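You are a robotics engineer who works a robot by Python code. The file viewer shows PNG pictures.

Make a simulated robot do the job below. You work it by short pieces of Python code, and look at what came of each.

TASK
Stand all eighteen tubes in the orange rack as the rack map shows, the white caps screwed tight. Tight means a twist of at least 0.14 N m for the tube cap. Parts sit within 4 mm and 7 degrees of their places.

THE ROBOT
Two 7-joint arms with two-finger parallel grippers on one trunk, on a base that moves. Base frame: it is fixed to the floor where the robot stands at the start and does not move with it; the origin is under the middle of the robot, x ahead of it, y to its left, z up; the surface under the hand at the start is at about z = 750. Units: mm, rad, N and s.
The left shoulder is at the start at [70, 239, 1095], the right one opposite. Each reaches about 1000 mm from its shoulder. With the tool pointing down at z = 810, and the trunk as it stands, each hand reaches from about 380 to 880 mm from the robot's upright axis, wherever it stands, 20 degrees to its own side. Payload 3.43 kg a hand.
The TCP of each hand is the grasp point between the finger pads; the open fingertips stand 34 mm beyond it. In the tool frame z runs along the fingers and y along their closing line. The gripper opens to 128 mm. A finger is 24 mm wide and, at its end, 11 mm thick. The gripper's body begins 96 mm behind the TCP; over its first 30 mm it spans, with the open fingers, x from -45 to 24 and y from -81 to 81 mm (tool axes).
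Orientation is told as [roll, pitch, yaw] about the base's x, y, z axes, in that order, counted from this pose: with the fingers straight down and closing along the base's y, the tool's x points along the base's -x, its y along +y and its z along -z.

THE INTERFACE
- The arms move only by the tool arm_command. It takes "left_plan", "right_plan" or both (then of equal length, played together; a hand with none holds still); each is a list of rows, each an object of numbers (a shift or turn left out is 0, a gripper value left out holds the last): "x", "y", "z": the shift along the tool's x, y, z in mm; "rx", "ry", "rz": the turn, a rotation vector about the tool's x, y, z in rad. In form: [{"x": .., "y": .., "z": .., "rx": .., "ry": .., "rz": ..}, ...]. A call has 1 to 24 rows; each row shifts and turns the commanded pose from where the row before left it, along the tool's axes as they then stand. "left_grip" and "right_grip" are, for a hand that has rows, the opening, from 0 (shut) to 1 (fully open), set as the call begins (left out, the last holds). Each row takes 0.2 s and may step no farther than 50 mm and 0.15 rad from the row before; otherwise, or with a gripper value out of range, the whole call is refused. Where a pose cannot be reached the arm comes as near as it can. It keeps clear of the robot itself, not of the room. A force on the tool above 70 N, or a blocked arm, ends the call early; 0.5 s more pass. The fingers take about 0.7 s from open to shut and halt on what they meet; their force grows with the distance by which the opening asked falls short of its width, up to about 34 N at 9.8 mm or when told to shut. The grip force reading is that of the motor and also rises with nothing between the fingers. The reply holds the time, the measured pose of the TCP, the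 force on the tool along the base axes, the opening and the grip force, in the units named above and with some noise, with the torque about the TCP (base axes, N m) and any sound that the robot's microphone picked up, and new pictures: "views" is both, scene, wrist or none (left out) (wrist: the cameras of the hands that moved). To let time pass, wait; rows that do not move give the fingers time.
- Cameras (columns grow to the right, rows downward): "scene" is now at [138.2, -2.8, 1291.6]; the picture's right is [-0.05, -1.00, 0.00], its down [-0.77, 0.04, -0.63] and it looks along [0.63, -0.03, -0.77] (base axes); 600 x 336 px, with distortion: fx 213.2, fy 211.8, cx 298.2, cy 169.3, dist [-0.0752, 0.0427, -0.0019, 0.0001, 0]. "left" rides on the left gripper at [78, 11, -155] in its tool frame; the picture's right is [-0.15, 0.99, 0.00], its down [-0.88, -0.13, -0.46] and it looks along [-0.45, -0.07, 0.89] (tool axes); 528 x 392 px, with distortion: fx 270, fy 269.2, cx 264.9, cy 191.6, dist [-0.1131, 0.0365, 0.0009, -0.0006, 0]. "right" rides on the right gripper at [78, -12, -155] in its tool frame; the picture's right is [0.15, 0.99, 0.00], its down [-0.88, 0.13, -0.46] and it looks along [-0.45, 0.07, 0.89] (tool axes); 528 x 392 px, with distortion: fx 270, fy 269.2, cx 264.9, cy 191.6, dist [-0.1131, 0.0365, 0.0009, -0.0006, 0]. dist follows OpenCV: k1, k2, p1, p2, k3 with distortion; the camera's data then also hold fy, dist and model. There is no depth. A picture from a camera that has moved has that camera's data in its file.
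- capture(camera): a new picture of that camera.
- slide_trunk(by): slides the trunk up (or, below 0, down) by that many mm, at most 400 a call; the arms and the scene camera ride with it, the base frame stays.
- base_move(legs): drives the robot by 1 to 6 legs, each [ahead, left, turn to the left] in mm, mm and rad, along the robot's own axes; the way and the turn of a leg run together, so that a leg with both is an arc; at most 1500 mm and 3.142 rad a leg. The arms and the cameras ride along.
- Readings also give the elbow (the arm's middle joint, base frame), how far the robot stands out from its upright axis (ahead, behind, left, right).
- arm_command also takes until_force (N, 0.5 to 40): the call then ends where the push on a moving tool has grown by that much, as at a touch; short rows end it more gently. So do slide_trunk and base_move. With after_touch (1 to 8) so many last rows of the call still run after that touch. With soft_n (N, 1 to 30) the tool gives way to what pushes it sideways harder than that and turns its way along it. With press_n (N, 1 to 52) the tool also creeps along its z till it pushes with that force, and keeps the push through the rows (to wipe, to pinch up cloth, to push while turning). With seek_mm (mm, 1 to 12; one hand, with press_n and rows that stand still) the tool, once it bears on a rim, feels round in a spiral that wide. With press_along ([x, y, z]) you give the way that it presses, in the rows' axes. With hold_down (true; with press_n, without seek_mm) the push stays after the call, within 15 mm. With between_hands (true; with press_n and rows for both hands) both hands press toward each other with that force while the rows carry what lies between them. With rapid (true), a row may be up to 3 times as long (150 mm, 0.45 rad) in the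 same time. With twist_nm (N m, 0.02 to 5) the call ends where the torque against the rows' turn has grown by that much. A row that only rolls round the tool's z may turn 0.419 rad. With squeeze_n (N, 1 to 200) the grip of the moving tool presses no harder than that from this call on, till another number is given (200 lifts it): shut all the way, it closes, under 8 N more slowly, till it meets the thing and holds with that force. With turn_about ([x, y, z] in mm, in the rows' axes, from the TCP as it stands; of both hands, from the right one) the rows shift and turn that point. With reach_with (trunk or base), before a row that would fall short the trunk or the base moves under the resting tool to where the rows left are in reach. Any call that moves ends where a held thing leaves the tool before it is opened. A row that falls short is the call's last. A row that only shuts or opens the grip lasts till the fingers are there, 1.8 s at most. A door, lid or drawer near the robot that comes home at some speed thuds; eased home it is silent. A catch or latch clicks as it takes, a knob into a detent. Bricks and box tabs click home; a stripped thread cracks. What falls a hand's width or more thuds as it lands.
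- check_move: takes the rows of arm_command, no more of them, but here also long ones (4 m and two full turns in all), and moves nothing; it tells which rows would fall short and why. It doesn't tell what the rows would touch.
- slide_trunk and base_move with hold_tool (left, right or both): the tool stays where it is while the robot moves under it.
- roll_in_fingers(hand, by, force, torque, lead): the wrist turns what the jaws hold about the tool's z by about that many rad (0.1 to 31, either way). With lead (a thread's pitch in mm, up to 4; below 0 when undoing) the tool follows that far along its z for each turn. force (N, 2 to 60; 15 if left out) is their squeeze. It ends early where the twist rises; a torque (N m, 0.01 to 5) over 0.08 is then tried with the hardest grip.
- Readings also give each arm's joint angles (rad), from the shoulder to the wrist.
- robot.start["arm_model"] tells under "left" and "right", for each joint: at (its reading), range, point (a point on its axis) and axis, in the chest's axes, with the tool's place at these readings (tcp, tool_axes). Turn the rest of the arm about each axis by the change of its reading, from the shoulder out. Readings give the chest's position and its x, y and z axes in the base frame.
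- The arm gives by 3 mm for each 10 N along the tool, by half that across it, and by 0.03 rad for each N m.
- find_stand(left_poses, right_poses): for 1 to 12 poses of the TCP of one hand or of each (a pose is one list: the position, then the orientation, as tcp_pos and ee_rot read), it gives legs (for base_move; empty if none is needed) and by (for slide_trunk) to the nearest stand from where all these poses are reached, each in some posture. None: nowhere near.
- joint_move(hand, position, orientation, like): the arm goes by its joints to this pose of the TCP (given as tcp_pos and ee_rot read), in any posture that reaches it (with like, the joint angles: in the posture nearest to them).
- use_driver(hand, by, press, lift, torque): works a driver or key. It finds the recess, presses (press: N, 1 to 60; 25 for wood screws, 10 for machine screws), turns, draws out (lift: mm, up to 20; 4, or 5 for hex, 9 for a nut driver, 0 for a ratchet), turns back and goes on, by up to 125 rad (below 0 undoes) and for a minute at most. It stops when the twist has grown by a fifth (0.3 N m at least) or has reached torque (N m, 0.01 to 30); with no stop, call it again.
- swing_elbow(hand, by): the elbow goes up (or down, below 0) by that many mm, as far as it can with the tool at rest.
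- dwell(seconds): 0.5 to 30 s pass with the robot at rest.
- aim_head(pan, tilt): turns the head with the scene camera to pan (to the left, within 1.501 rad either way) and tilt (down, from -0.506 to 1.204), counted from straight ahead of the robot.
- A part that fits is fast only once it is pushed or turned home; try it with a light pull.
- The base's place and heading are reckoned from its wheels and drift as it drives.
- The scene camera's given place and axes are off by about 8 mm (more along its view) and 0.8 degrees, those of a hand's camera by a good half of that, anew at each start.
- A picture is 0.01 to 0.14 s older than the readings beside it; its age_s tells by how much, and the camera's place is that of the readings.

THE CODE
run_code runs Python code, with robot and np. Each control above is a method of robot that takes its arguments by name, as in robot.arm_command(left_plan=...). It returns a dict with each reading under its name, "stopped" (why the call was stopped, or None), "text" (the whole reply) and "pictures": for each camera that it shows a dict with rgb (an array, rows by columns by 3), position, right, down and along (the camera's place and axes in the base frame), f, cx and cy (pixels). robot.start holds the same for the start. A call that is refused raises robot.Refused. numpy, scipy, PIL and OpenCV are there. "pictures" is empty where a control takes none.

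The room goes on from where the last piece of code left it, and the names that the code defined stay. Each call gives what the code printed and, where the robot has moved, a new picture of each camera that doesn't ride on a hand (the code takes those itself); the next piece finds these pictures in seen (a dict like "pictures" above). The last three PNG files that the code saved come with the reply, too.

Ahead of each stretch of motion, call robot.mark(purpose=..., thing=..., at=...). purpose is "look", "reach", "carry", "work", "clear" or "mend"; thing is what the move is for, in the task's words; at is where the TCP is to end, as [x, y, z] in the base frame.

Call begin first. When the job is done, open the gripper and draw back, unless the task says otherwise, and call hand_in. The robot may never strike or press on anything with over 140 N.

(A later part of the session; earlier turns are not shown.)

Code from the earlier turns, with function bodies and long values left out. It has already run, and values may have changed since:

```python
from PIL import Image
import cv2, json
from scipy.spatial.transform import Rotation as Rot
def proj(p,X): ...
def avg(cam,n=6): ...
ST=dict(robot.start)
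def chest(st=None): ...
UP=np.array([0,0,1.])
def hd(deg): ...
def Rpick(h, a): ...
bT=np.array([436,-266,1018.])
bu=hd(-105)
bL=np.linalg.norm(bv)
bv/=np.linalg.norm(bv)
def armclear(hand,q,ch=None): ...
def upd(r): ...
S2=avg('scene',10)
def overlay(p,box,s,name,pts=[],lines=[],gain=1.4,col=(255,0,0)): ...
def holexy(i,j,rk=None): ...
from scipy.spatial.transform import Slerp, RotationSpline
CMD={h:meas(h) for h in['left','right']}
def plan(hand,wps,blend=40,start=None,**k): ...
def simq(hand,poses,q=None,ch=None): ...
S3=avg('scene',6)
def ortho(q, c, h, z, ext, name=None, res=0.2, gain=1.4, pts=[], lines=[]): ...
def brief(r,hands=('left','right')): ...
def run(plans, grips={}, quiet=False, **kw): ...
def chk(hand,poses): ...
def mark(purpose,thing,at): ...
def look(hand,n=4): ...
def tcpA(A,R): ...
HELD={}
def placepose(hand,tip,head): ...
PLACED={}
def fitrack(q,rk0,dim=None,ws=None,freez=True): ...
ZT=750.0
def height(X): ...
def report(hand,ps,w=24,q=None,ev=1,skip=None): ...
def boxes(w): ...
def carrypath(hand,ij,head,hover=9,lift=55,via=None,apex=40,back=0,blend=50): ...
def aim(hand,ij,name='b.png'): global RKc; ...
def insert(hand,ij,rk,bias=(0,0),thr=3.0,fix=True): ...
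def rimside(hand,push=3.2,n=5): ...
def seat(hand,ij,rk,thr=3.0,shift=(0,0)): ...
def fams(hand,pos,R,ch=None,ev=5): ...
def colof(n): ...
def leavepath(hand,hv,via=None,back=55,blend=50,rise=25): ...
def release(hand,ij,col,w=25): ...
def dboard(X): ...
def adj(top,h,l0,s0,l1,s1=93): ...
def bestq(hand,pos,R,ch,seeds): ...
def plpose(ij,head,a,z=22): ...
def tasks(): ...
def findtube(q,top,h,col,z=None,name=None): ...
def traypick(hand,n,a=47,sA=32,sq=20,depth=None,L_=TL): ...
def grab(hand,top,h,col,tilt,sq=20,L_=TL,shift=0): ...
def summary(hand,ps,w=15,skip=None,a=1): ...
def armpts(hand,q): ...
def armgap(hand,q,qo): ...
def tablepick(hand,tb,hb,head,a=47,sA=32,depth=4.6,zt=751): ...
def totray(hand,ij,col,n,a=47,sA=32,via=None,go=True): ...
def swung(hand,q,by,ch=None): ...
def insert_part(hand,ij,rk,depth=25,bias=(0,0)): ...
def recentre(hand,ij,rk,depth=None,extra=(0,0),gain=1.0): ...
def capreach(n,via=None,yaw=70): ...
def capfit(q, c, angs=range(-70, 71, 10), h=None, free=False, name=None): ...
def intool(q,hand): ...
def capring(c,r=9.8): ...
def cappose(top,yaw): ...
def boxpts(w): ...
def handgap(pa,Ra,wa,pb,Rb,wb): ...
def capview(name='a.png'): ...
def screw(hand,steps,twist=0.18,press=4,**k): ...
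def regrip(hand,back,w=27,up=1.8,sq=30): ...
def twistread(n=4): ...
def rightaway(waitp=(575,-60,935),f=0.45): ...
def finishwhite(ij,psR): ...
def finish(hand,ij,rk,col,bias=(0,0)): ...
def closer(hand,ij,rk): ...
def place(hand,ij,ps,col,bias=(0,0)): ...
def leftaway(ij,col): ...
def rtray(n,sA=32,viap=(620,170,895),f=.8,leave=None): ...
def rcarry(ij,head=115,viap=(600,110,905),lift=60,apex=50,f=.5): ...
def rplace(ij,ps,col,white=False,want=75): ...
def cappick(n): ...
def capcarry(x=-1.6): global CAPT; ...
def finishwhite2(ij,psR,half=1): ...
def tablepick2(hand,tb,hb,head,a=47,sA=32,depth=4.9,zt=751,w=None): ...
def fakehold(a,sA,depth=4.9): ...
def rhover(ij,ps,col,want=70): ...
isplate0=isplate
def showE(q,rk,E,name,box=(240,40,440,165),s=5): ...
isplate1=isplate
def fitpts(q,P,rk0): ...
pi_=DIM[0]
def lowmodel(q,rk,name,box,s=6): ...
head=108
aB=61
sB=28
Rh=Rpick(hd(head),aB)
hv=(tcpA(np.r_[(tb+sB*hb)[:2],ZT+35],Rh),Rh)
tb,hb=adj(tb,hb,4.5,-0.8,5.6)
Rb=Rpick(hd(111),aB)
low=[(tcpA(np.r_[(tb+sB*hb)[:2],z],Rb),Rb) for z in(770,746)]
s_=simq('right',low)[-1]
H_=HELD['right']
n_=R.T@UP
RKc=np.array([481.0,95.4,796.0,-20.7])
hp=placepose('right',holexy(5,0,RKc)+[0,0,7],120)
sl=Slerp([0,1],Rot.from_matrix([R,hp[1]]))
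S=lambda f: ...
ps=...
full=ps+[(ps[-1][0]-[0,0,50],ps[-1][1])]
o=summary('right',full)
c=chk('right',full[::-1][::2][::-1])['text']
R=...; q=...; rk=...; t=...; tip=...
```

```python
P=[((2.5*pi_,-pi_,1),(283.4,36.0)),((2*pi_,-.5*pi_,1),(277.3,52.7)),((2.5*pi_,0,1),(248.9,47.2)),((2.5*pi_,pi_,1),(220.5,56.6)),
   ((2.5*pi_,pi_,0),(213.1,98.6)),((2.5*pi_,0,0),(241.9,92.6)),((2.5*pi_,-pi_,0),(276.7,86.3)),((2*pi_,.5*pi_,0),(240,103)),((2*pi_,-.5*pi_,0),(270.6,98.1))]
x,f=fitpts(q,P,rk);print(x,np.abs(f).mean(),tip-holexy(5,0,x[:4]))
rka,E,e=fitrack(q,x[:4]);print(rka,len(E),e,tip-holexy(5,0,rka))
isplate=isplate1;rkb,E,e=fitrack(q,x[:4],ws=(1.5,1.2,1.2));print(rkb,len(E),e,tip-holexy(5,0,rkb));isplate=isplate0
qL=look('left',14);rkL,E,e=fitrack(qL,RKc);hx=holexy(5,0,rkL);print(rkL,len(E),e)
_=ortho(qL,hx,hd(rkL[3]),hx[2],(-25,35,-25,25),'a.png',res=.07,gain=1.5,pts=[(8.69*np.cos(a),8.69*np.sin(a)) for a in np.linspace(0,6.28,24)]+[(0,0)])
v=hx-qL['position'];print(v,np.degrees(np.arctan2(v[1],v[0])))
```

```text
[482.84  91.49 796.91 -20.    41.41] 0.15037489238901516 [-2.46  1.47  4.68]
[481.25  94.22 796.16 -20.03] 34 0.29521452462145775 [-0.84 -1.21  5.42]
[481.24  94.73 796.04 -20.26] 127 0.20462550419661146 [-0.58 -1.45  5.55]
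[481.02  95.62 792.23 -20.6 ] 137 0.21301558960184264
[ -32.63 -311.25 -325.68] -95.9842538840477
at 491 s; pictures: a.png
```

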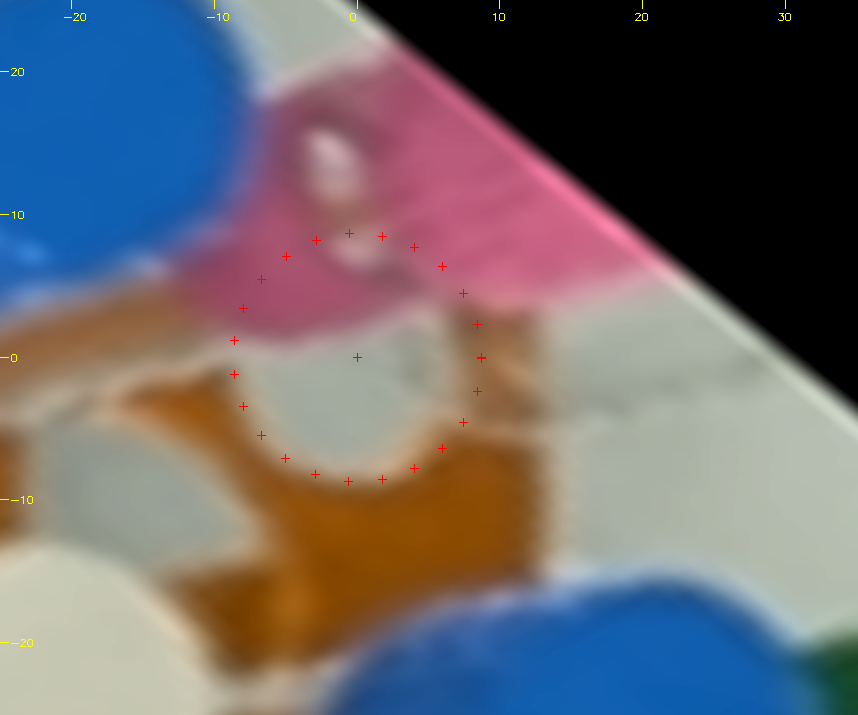

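```python
rk=rka.copy();rk[:2]+=(tip-holexy(5,0,rka))[:2]-np.array([-1.1,-0.65]);print(tip-holexy(5,0,rk));RKc=rk.copy()
r=insert('right',(5,0),rk)
q=look('right',10);t,R=CMD['right'];tip=t+R@H_['tip'];print(tip-holexy(5,0,rk))
lowmodel(q,rk,'a.png',(170,10,350,240),5)
```

```text
[-1.1  -0.65  5.42]
t 494.8 stopped=stopped in row 17 (right hand): the force on the tool changed by as much as was asked; the commanded pose now lies on the row's line, as far along as the tool got
 right pos [562.0, 10.0, 834.3] rot [-0.002, -1.033, 2.097] F [1.3, -0.6, 0.3] T [-0.01, -0.01, -0.02] w 14.6 g 17.4 q [ 1.09  0.66 -1.77  1.6  -0.76  0.79  1.43] el [ 524. -430. 1122.]  chest z 1291.9 right joints allow a turn about the tool's z of: [2.443, -4.712] stopped in row 17 (right hand): the force on the tool changed by as much as was asked; the commanded pose now lies on the row's line, as far along as the tool got
depth by reading 42.6
[ -0.73   1.41 -42.01]
at 495 s; pictures: scene, a.png
```

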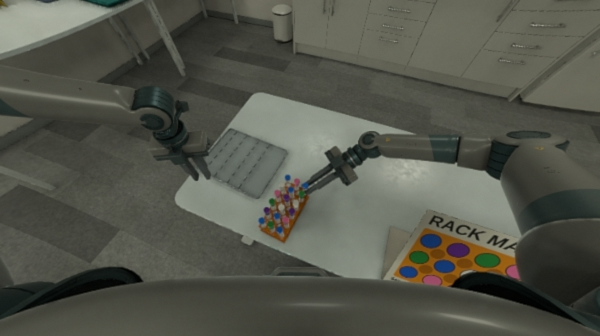

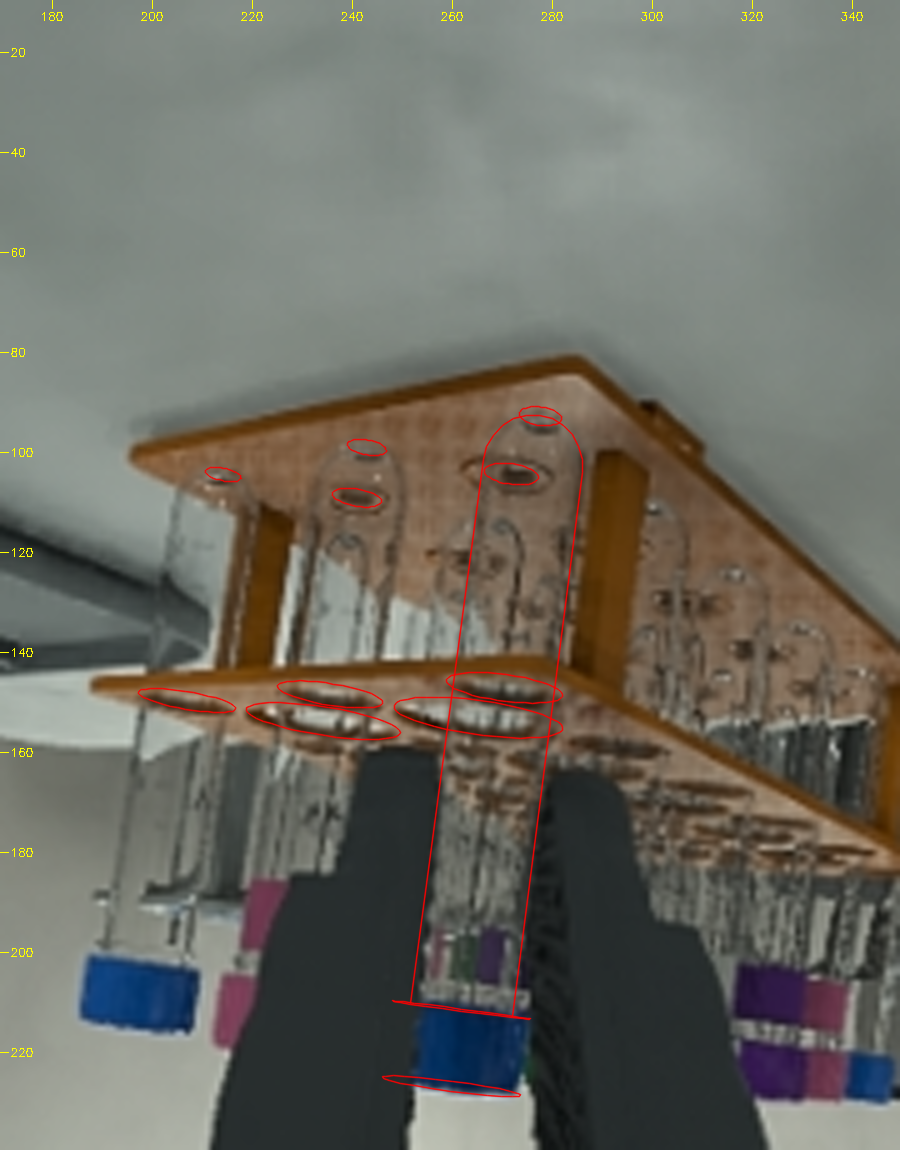

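```python
t,R=CMD['right'];HELD['right']=None;PLACED[(5,0)]='blue'
ps=plan('right',[(t-60*R[:,2],R),(np.array([625,-105,935.]),R)],blend=30);o=summary('right',ps,25);c=chk('right',ps)['text'];print(c)
if 'every row' in c and o[:,6].min()>50 and o[:,3].min()>5:
    release('right',(5,0),'blue');r=run({'right':ps})
qR=look('right',10);qL=look('left',10);p=avg('scene',10)
Image.fromarray(qR['rgb'][:230,150:430][::-1,::-1].copy()).resize((1120,920),Image.BICUBIC).save('a.png')
Image.fromarray(qL['rgb'][60:250,350:528].copy()).resize((890,950),Image.BICUBIC).save('b.png')
im=np.clip(p['rgb'].astype(float)*1.3,0,255).astype(np.uint8)
Image.fromarray(im[160:336,240:600].copy()).resize((1440,704),Image.BICUBIC).save('c.png');print(len(PLACED),PLACED)
```

```text
6 rows; min fingZ 78@1 bodyZ 91@1 body-tube 142@1 fing-tube 19@1 tipZ 999@1 held-tube 999@1 board 88@1 self 312@1 other 328@1 IK True [ 1.24  0.86 -1.71  1.57 -0.66  1.08  1.39]
every row is in reach
t 497.2 stopped=None
 right pos [623.6, -103.4, 936.2] rot [-0.001, -1.033, 2.097] F [0.6, -0.6, 0.6] T [0.01, 0.02, 0.0] w 24.4 g 0.1 q [ 1.24  0.87 -1.7   1.6  -0.67  1.08  1.4 ] el [ 502. -503. 1191.]  chest z 1292.0 right joints allow a turn about the tool's z of: [2.094, -4.712]
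  err right [-1.4  1.6  1.2] [-1.88  0.37  3.2 ]
18 {(0, 1): 'green', (0, 2): 'blue', (0, 0): 'blue', (1, 0): 'pink', (1, 1): 'blue', (1, 2): 'purple', (2, 1): 'white', (2, 2): 'green', (2, 0): 'purple', (3, 0): 'white', (3, 1): 'purple', (3, 2): 'pink', (4, 2): 'white', (4, 1): 'blue', (4, 0): 'green', (5, 2): 'blue', (5, 1): 'pink', (5, 0): 'blue'}
at 497 s; pictures: scene, a.png, b.png, c.png
```

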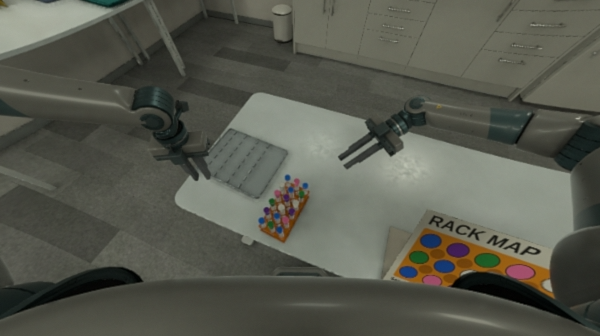

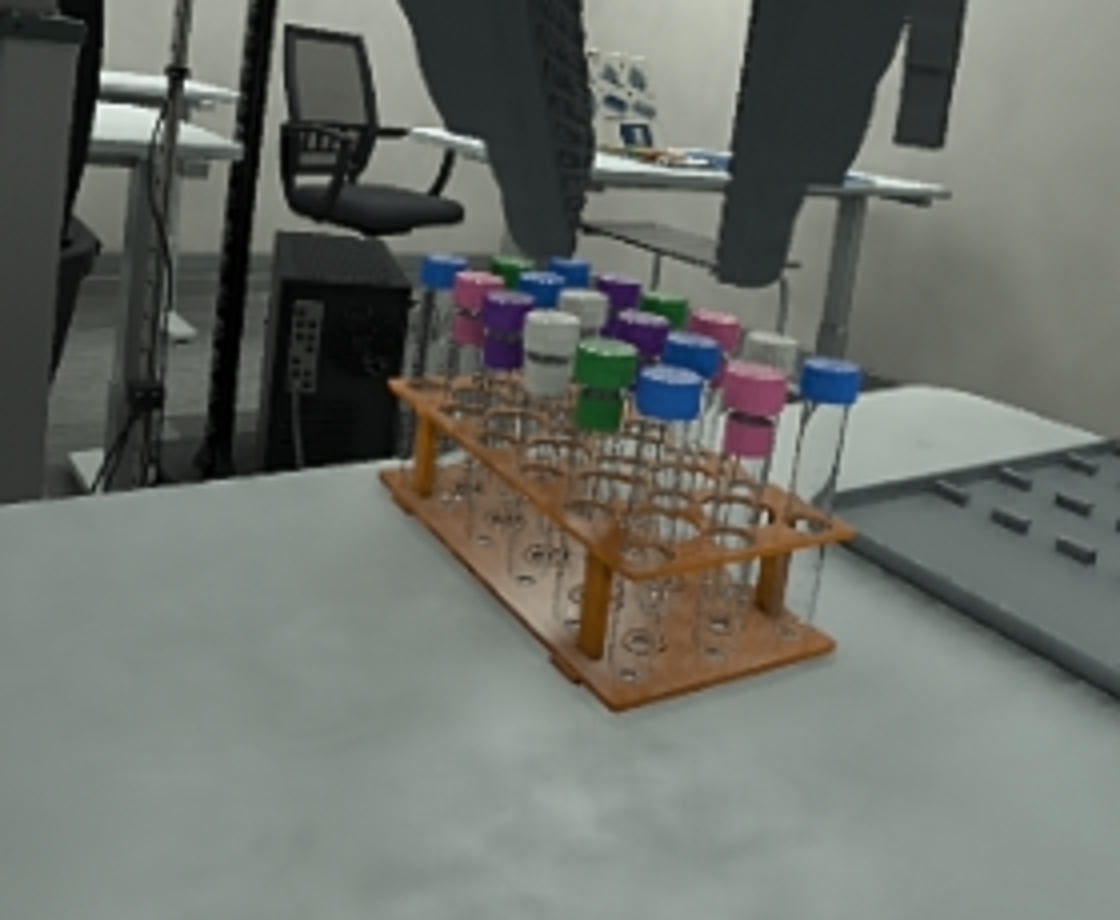

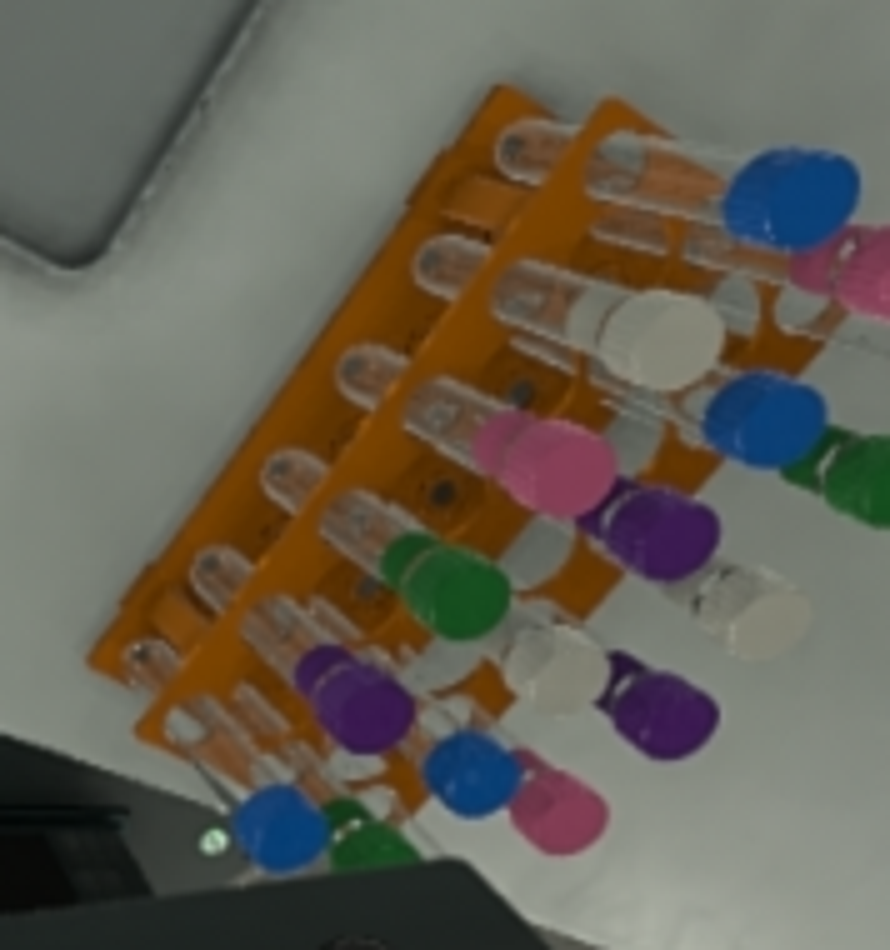

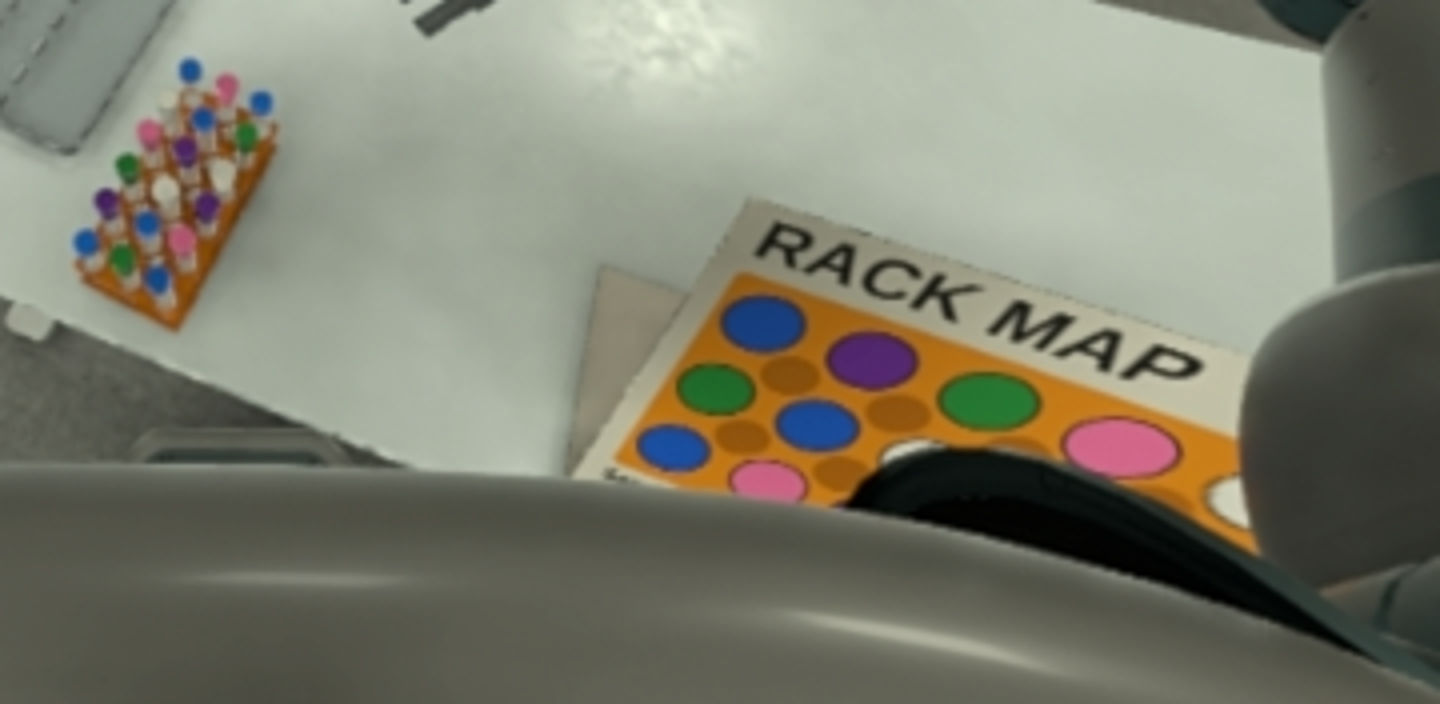

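```python
rkL,E,e=fitrack(qL,np.array([481.0,95.6,792.2,-20.6]));rkR,E2,e2=fitrack(qR,np.array([481.0,95.4,796,-20.6]));print(rkL,len(E),e,rkR,len(E2),e2)
LL=[proj(qL,capring(holexy(i,j,rkL)+[0,0,56.5])) for i in range(6) for j in range(3)]
LR=[proj(qR,capring(holexy(i,j,rkR)+[0,0,56.5])) for i in range(6) for j in range(3)]
overlay(qL,(380,70,528,245),6,'a.png',lines=LL,gain=1.4);overlay(qR,(205,100,345,180),8,'b.png',lines=LR,gain=1.2)
s0=robot.start['pictures']['scene']['rgb'];print(s0.shape)
Image.fromarray(s0).resize((1500,840),Image.BICUBIC).save('c.png')
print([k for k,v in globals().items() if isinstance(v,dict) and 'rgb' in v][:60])
```

```text
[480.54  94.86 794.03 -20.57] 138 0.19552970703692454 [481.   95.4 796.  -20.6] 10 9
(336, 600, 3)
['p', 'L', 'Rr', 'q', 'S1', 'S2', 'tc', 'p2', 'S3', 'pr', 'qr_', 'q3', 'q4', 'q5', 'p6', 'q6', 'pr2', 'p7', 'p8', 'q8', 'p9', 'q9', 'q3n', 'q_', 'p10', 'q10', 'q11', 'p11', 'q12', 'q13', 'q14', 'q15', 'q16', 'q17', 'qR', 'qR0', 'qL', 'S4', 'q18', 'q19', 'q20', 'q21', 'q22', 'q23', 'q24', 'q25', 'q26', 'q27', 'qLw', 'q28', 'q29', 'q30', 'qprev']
at 497 s; pictures: a.png, b.png, c.png
```

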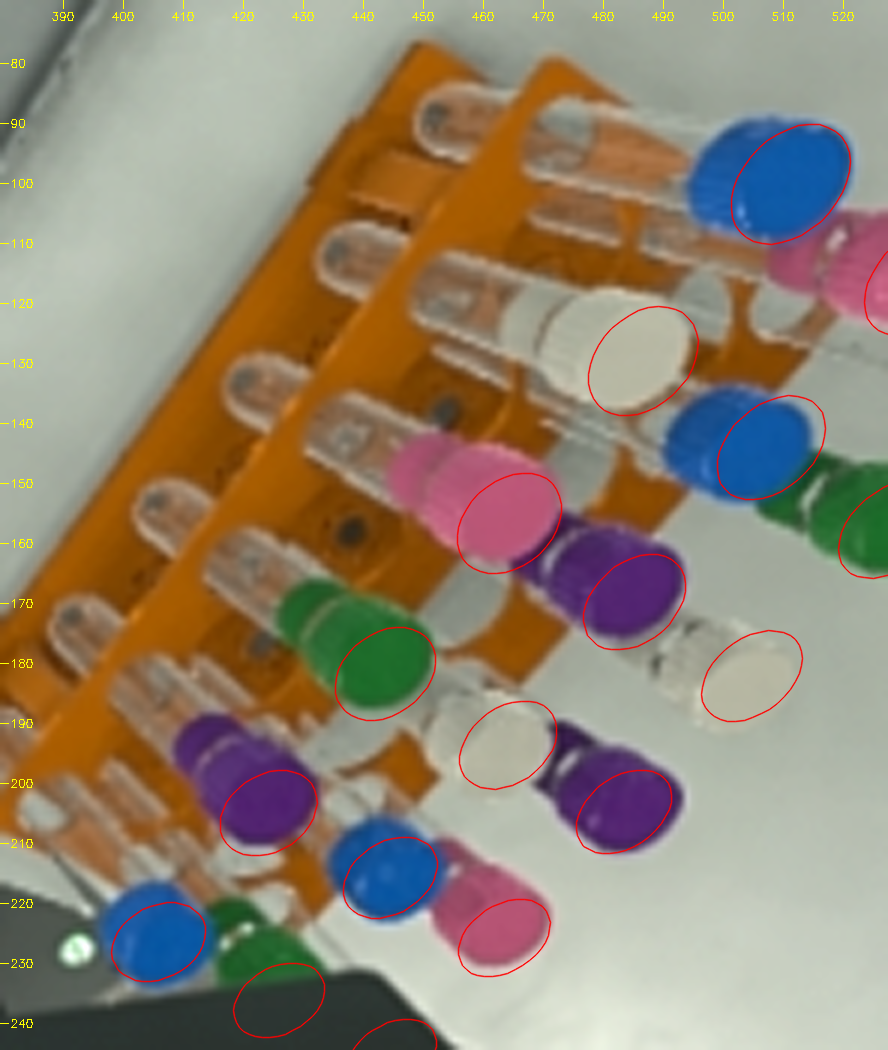

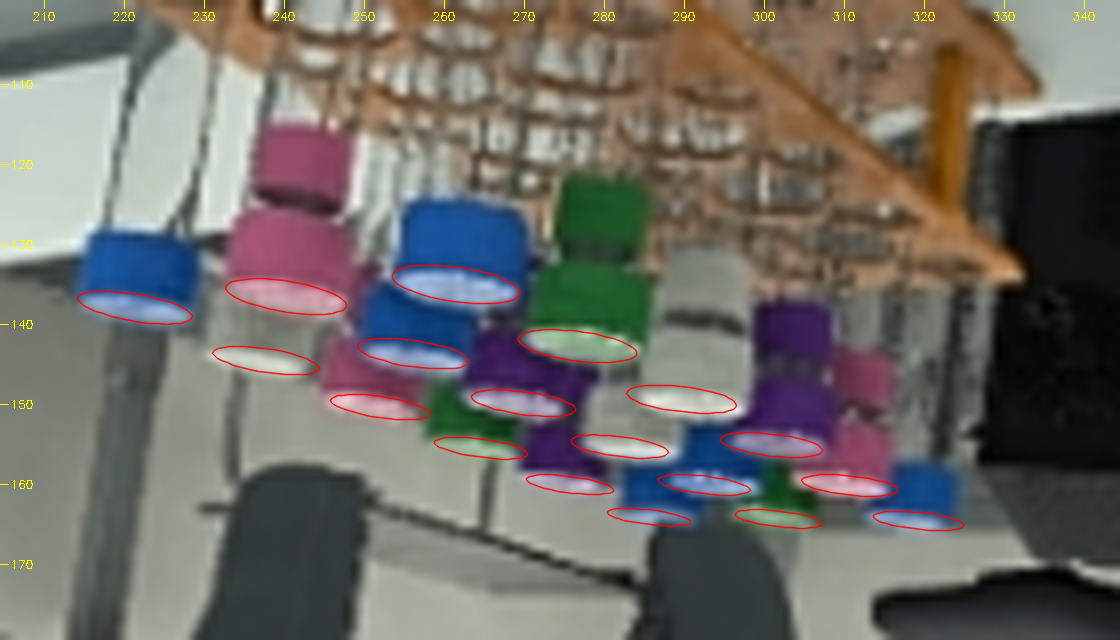

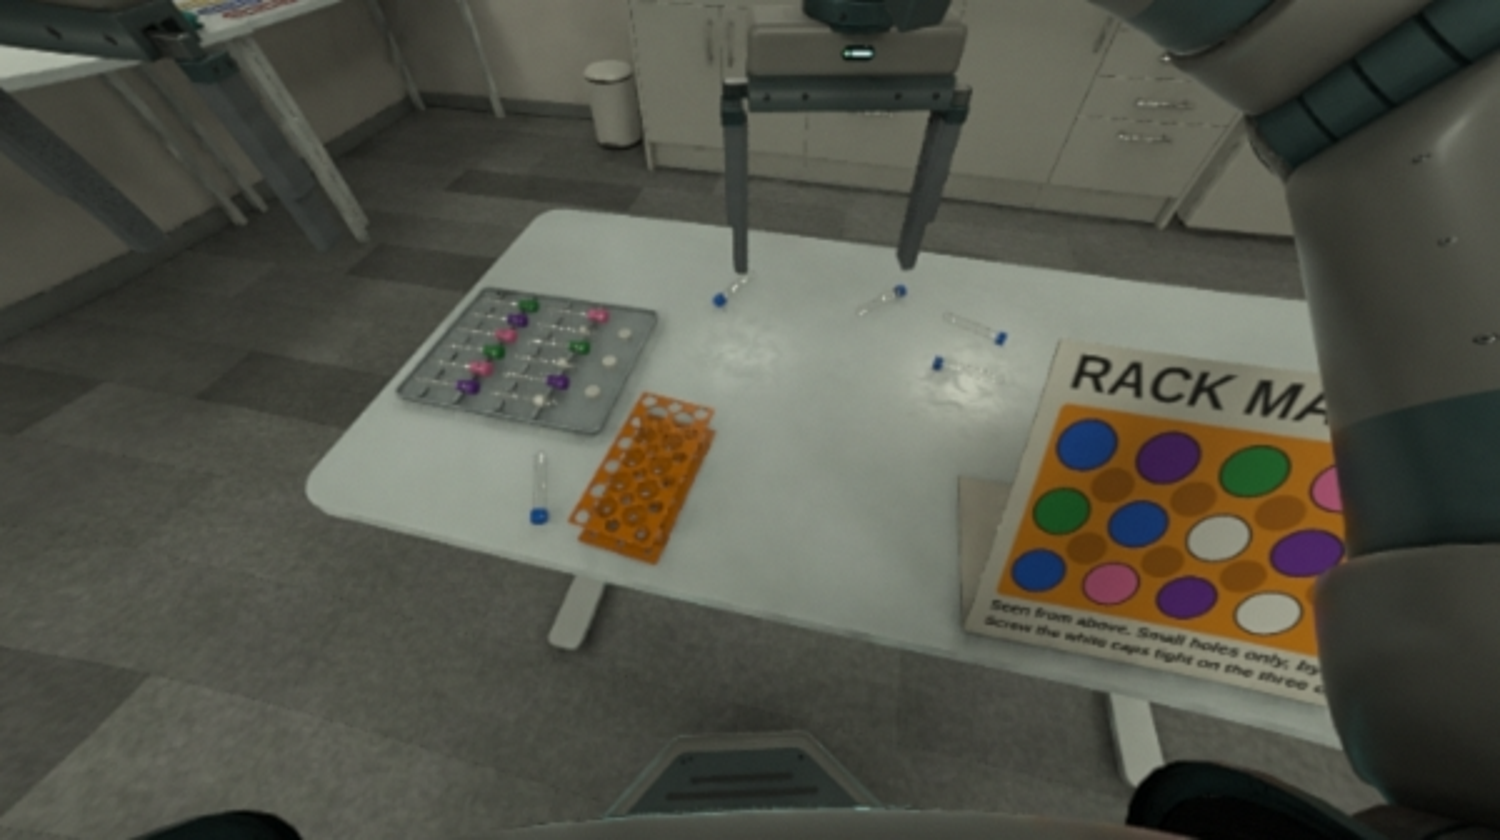

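```python
ims=[np.clip(globals()[k]['rgb'],0,255).astype(np.uint8) for k in('S1','S2','S3','S4')];print([i.shape for i in ims])
Image.fromarray(np.vstack([np.hstack(ims[:2]),np.hstack(ims[2:])])).save('a.png')
def maprect(s,name):
    a,b=np.meshgrid(np.arange(-10,440,.35),np.arange(-10,bL+15,.35));X=bT+a.reshape(-1,1)*bu+b.reshape(-1,1)*bv
    uv=proj(s,X).reshape(a.shape+(2,)).astype(np.float32)
    Image.fromarray(np.clip(cv2.remap(np.asarray(s['rgb']).astype(np.float32),uv[...,0],uv[...,1],cv2.INTER_CUBIC)*1.3,0,255).astype(np.uint8)).save(name)
maprect(S2,'b.png');maprect(S3,'c.png')
```

```text
[(336, 600, 3), (336, 600, 3), (336, 600, 3), (336, 600, 3)]
at 497 s; pictures: a.png, b.png, c.png
```

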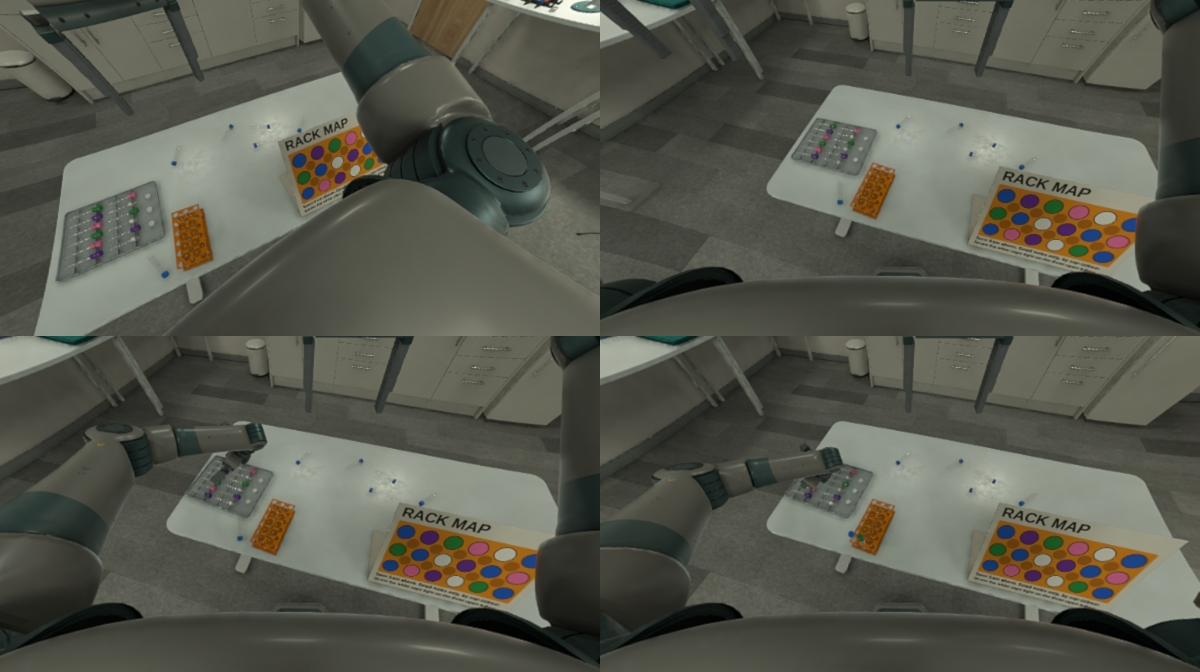

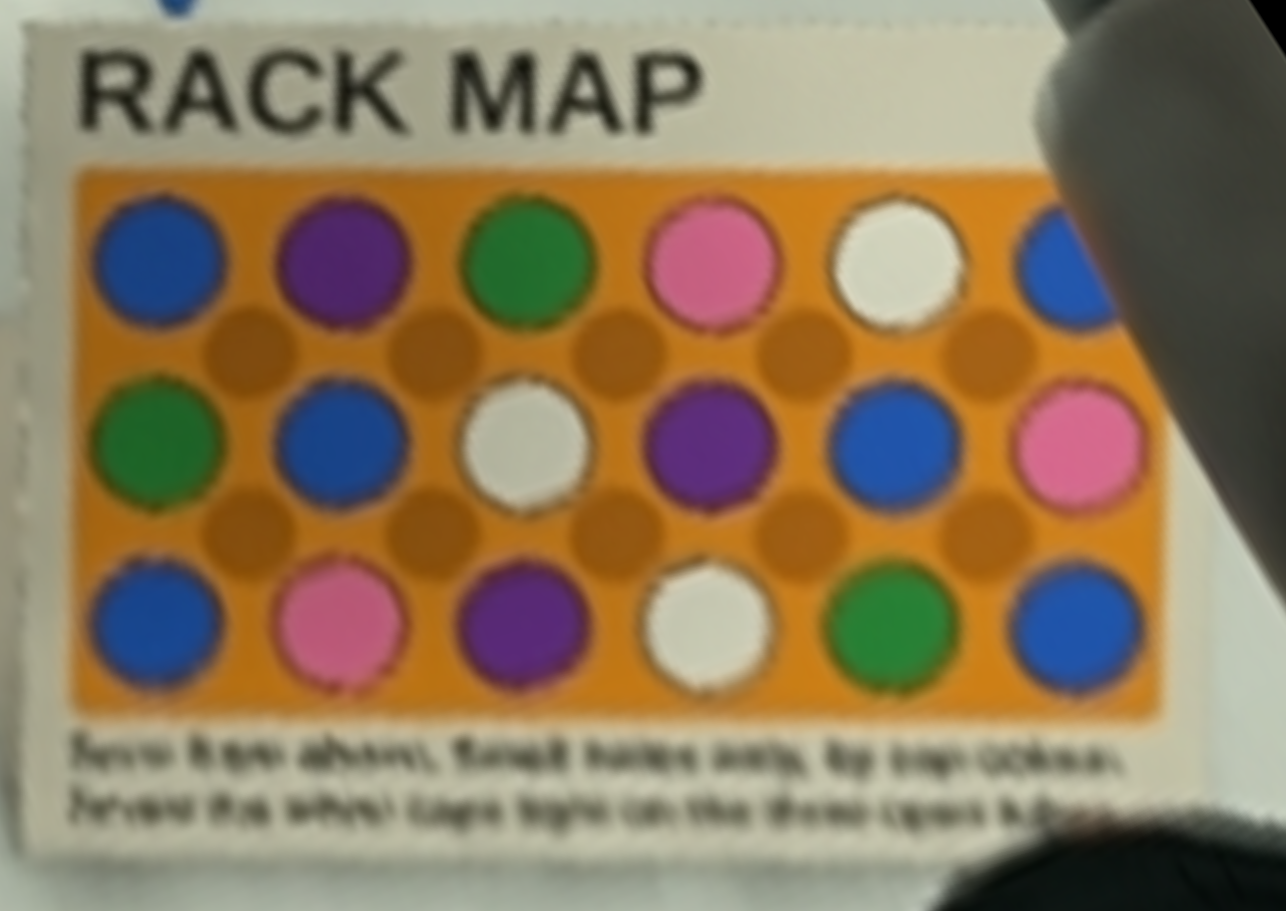

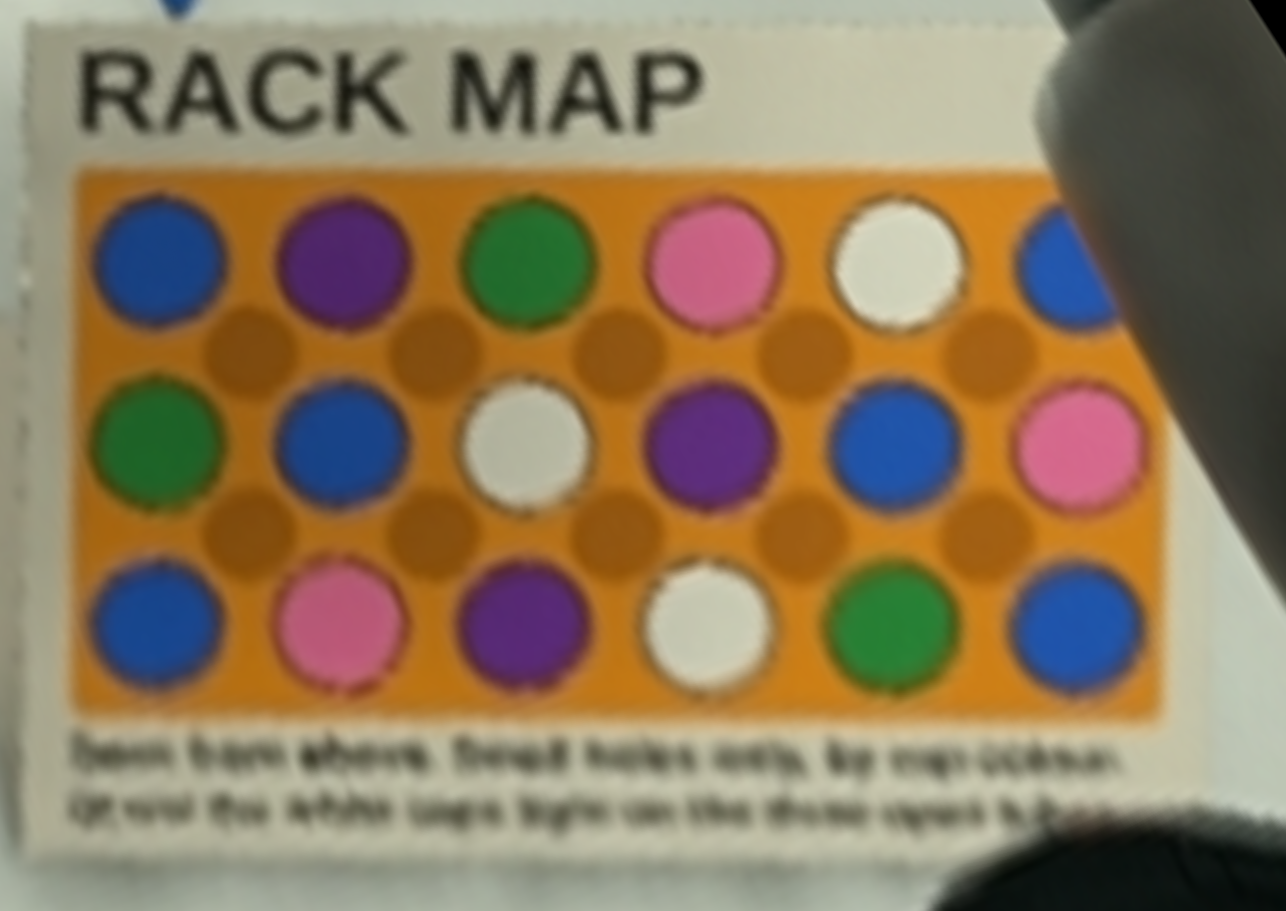

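```python
mark('clear','tubes in the orange rack',CMD['right'][0])
r=upd(robot.arm_command(left_plan=[{}],right_plan=[{}],left_grip=1.0,right_grip=1.0));brief(r)
```

```text
t 498.1 stopped=None
 left pos [501.0, 344.7, 960.8] rot [-0.014, -0.007, -2.899] F [0.8, -0.7, 0.4] T [0.0, 0.01, 0.0] w 127.9 g 0.2 q [ 1.79  0.99 -2.16  2.28  1.39 -1.2  -1.71] el [ 355.  616. 1332.]
 right pos [623.9, -103.5, 935.9] rot [0.002, -1.035, 2.093] F [0.2, 0.0, 0.5] T [0.01, 0.02, 0.0] w 127.9 g 0.0 q [ 1.24  0.87 -1.7   1.59 -0.66  1.08  1.4 ] el [ 499. -501. 1189.]  chest z 1292.0 left joints allow a turn about the tool's z of: [1.222, -4.712] right joints allow a turn about the tool's z of: [2.094, -4.712]
at 498 s; pictures: scene
```

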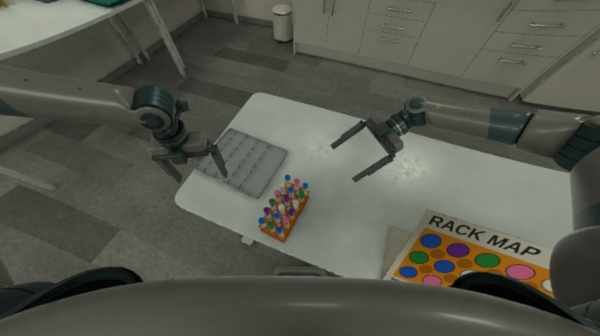

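Request:
hand_in()

```text
Handed in.
```

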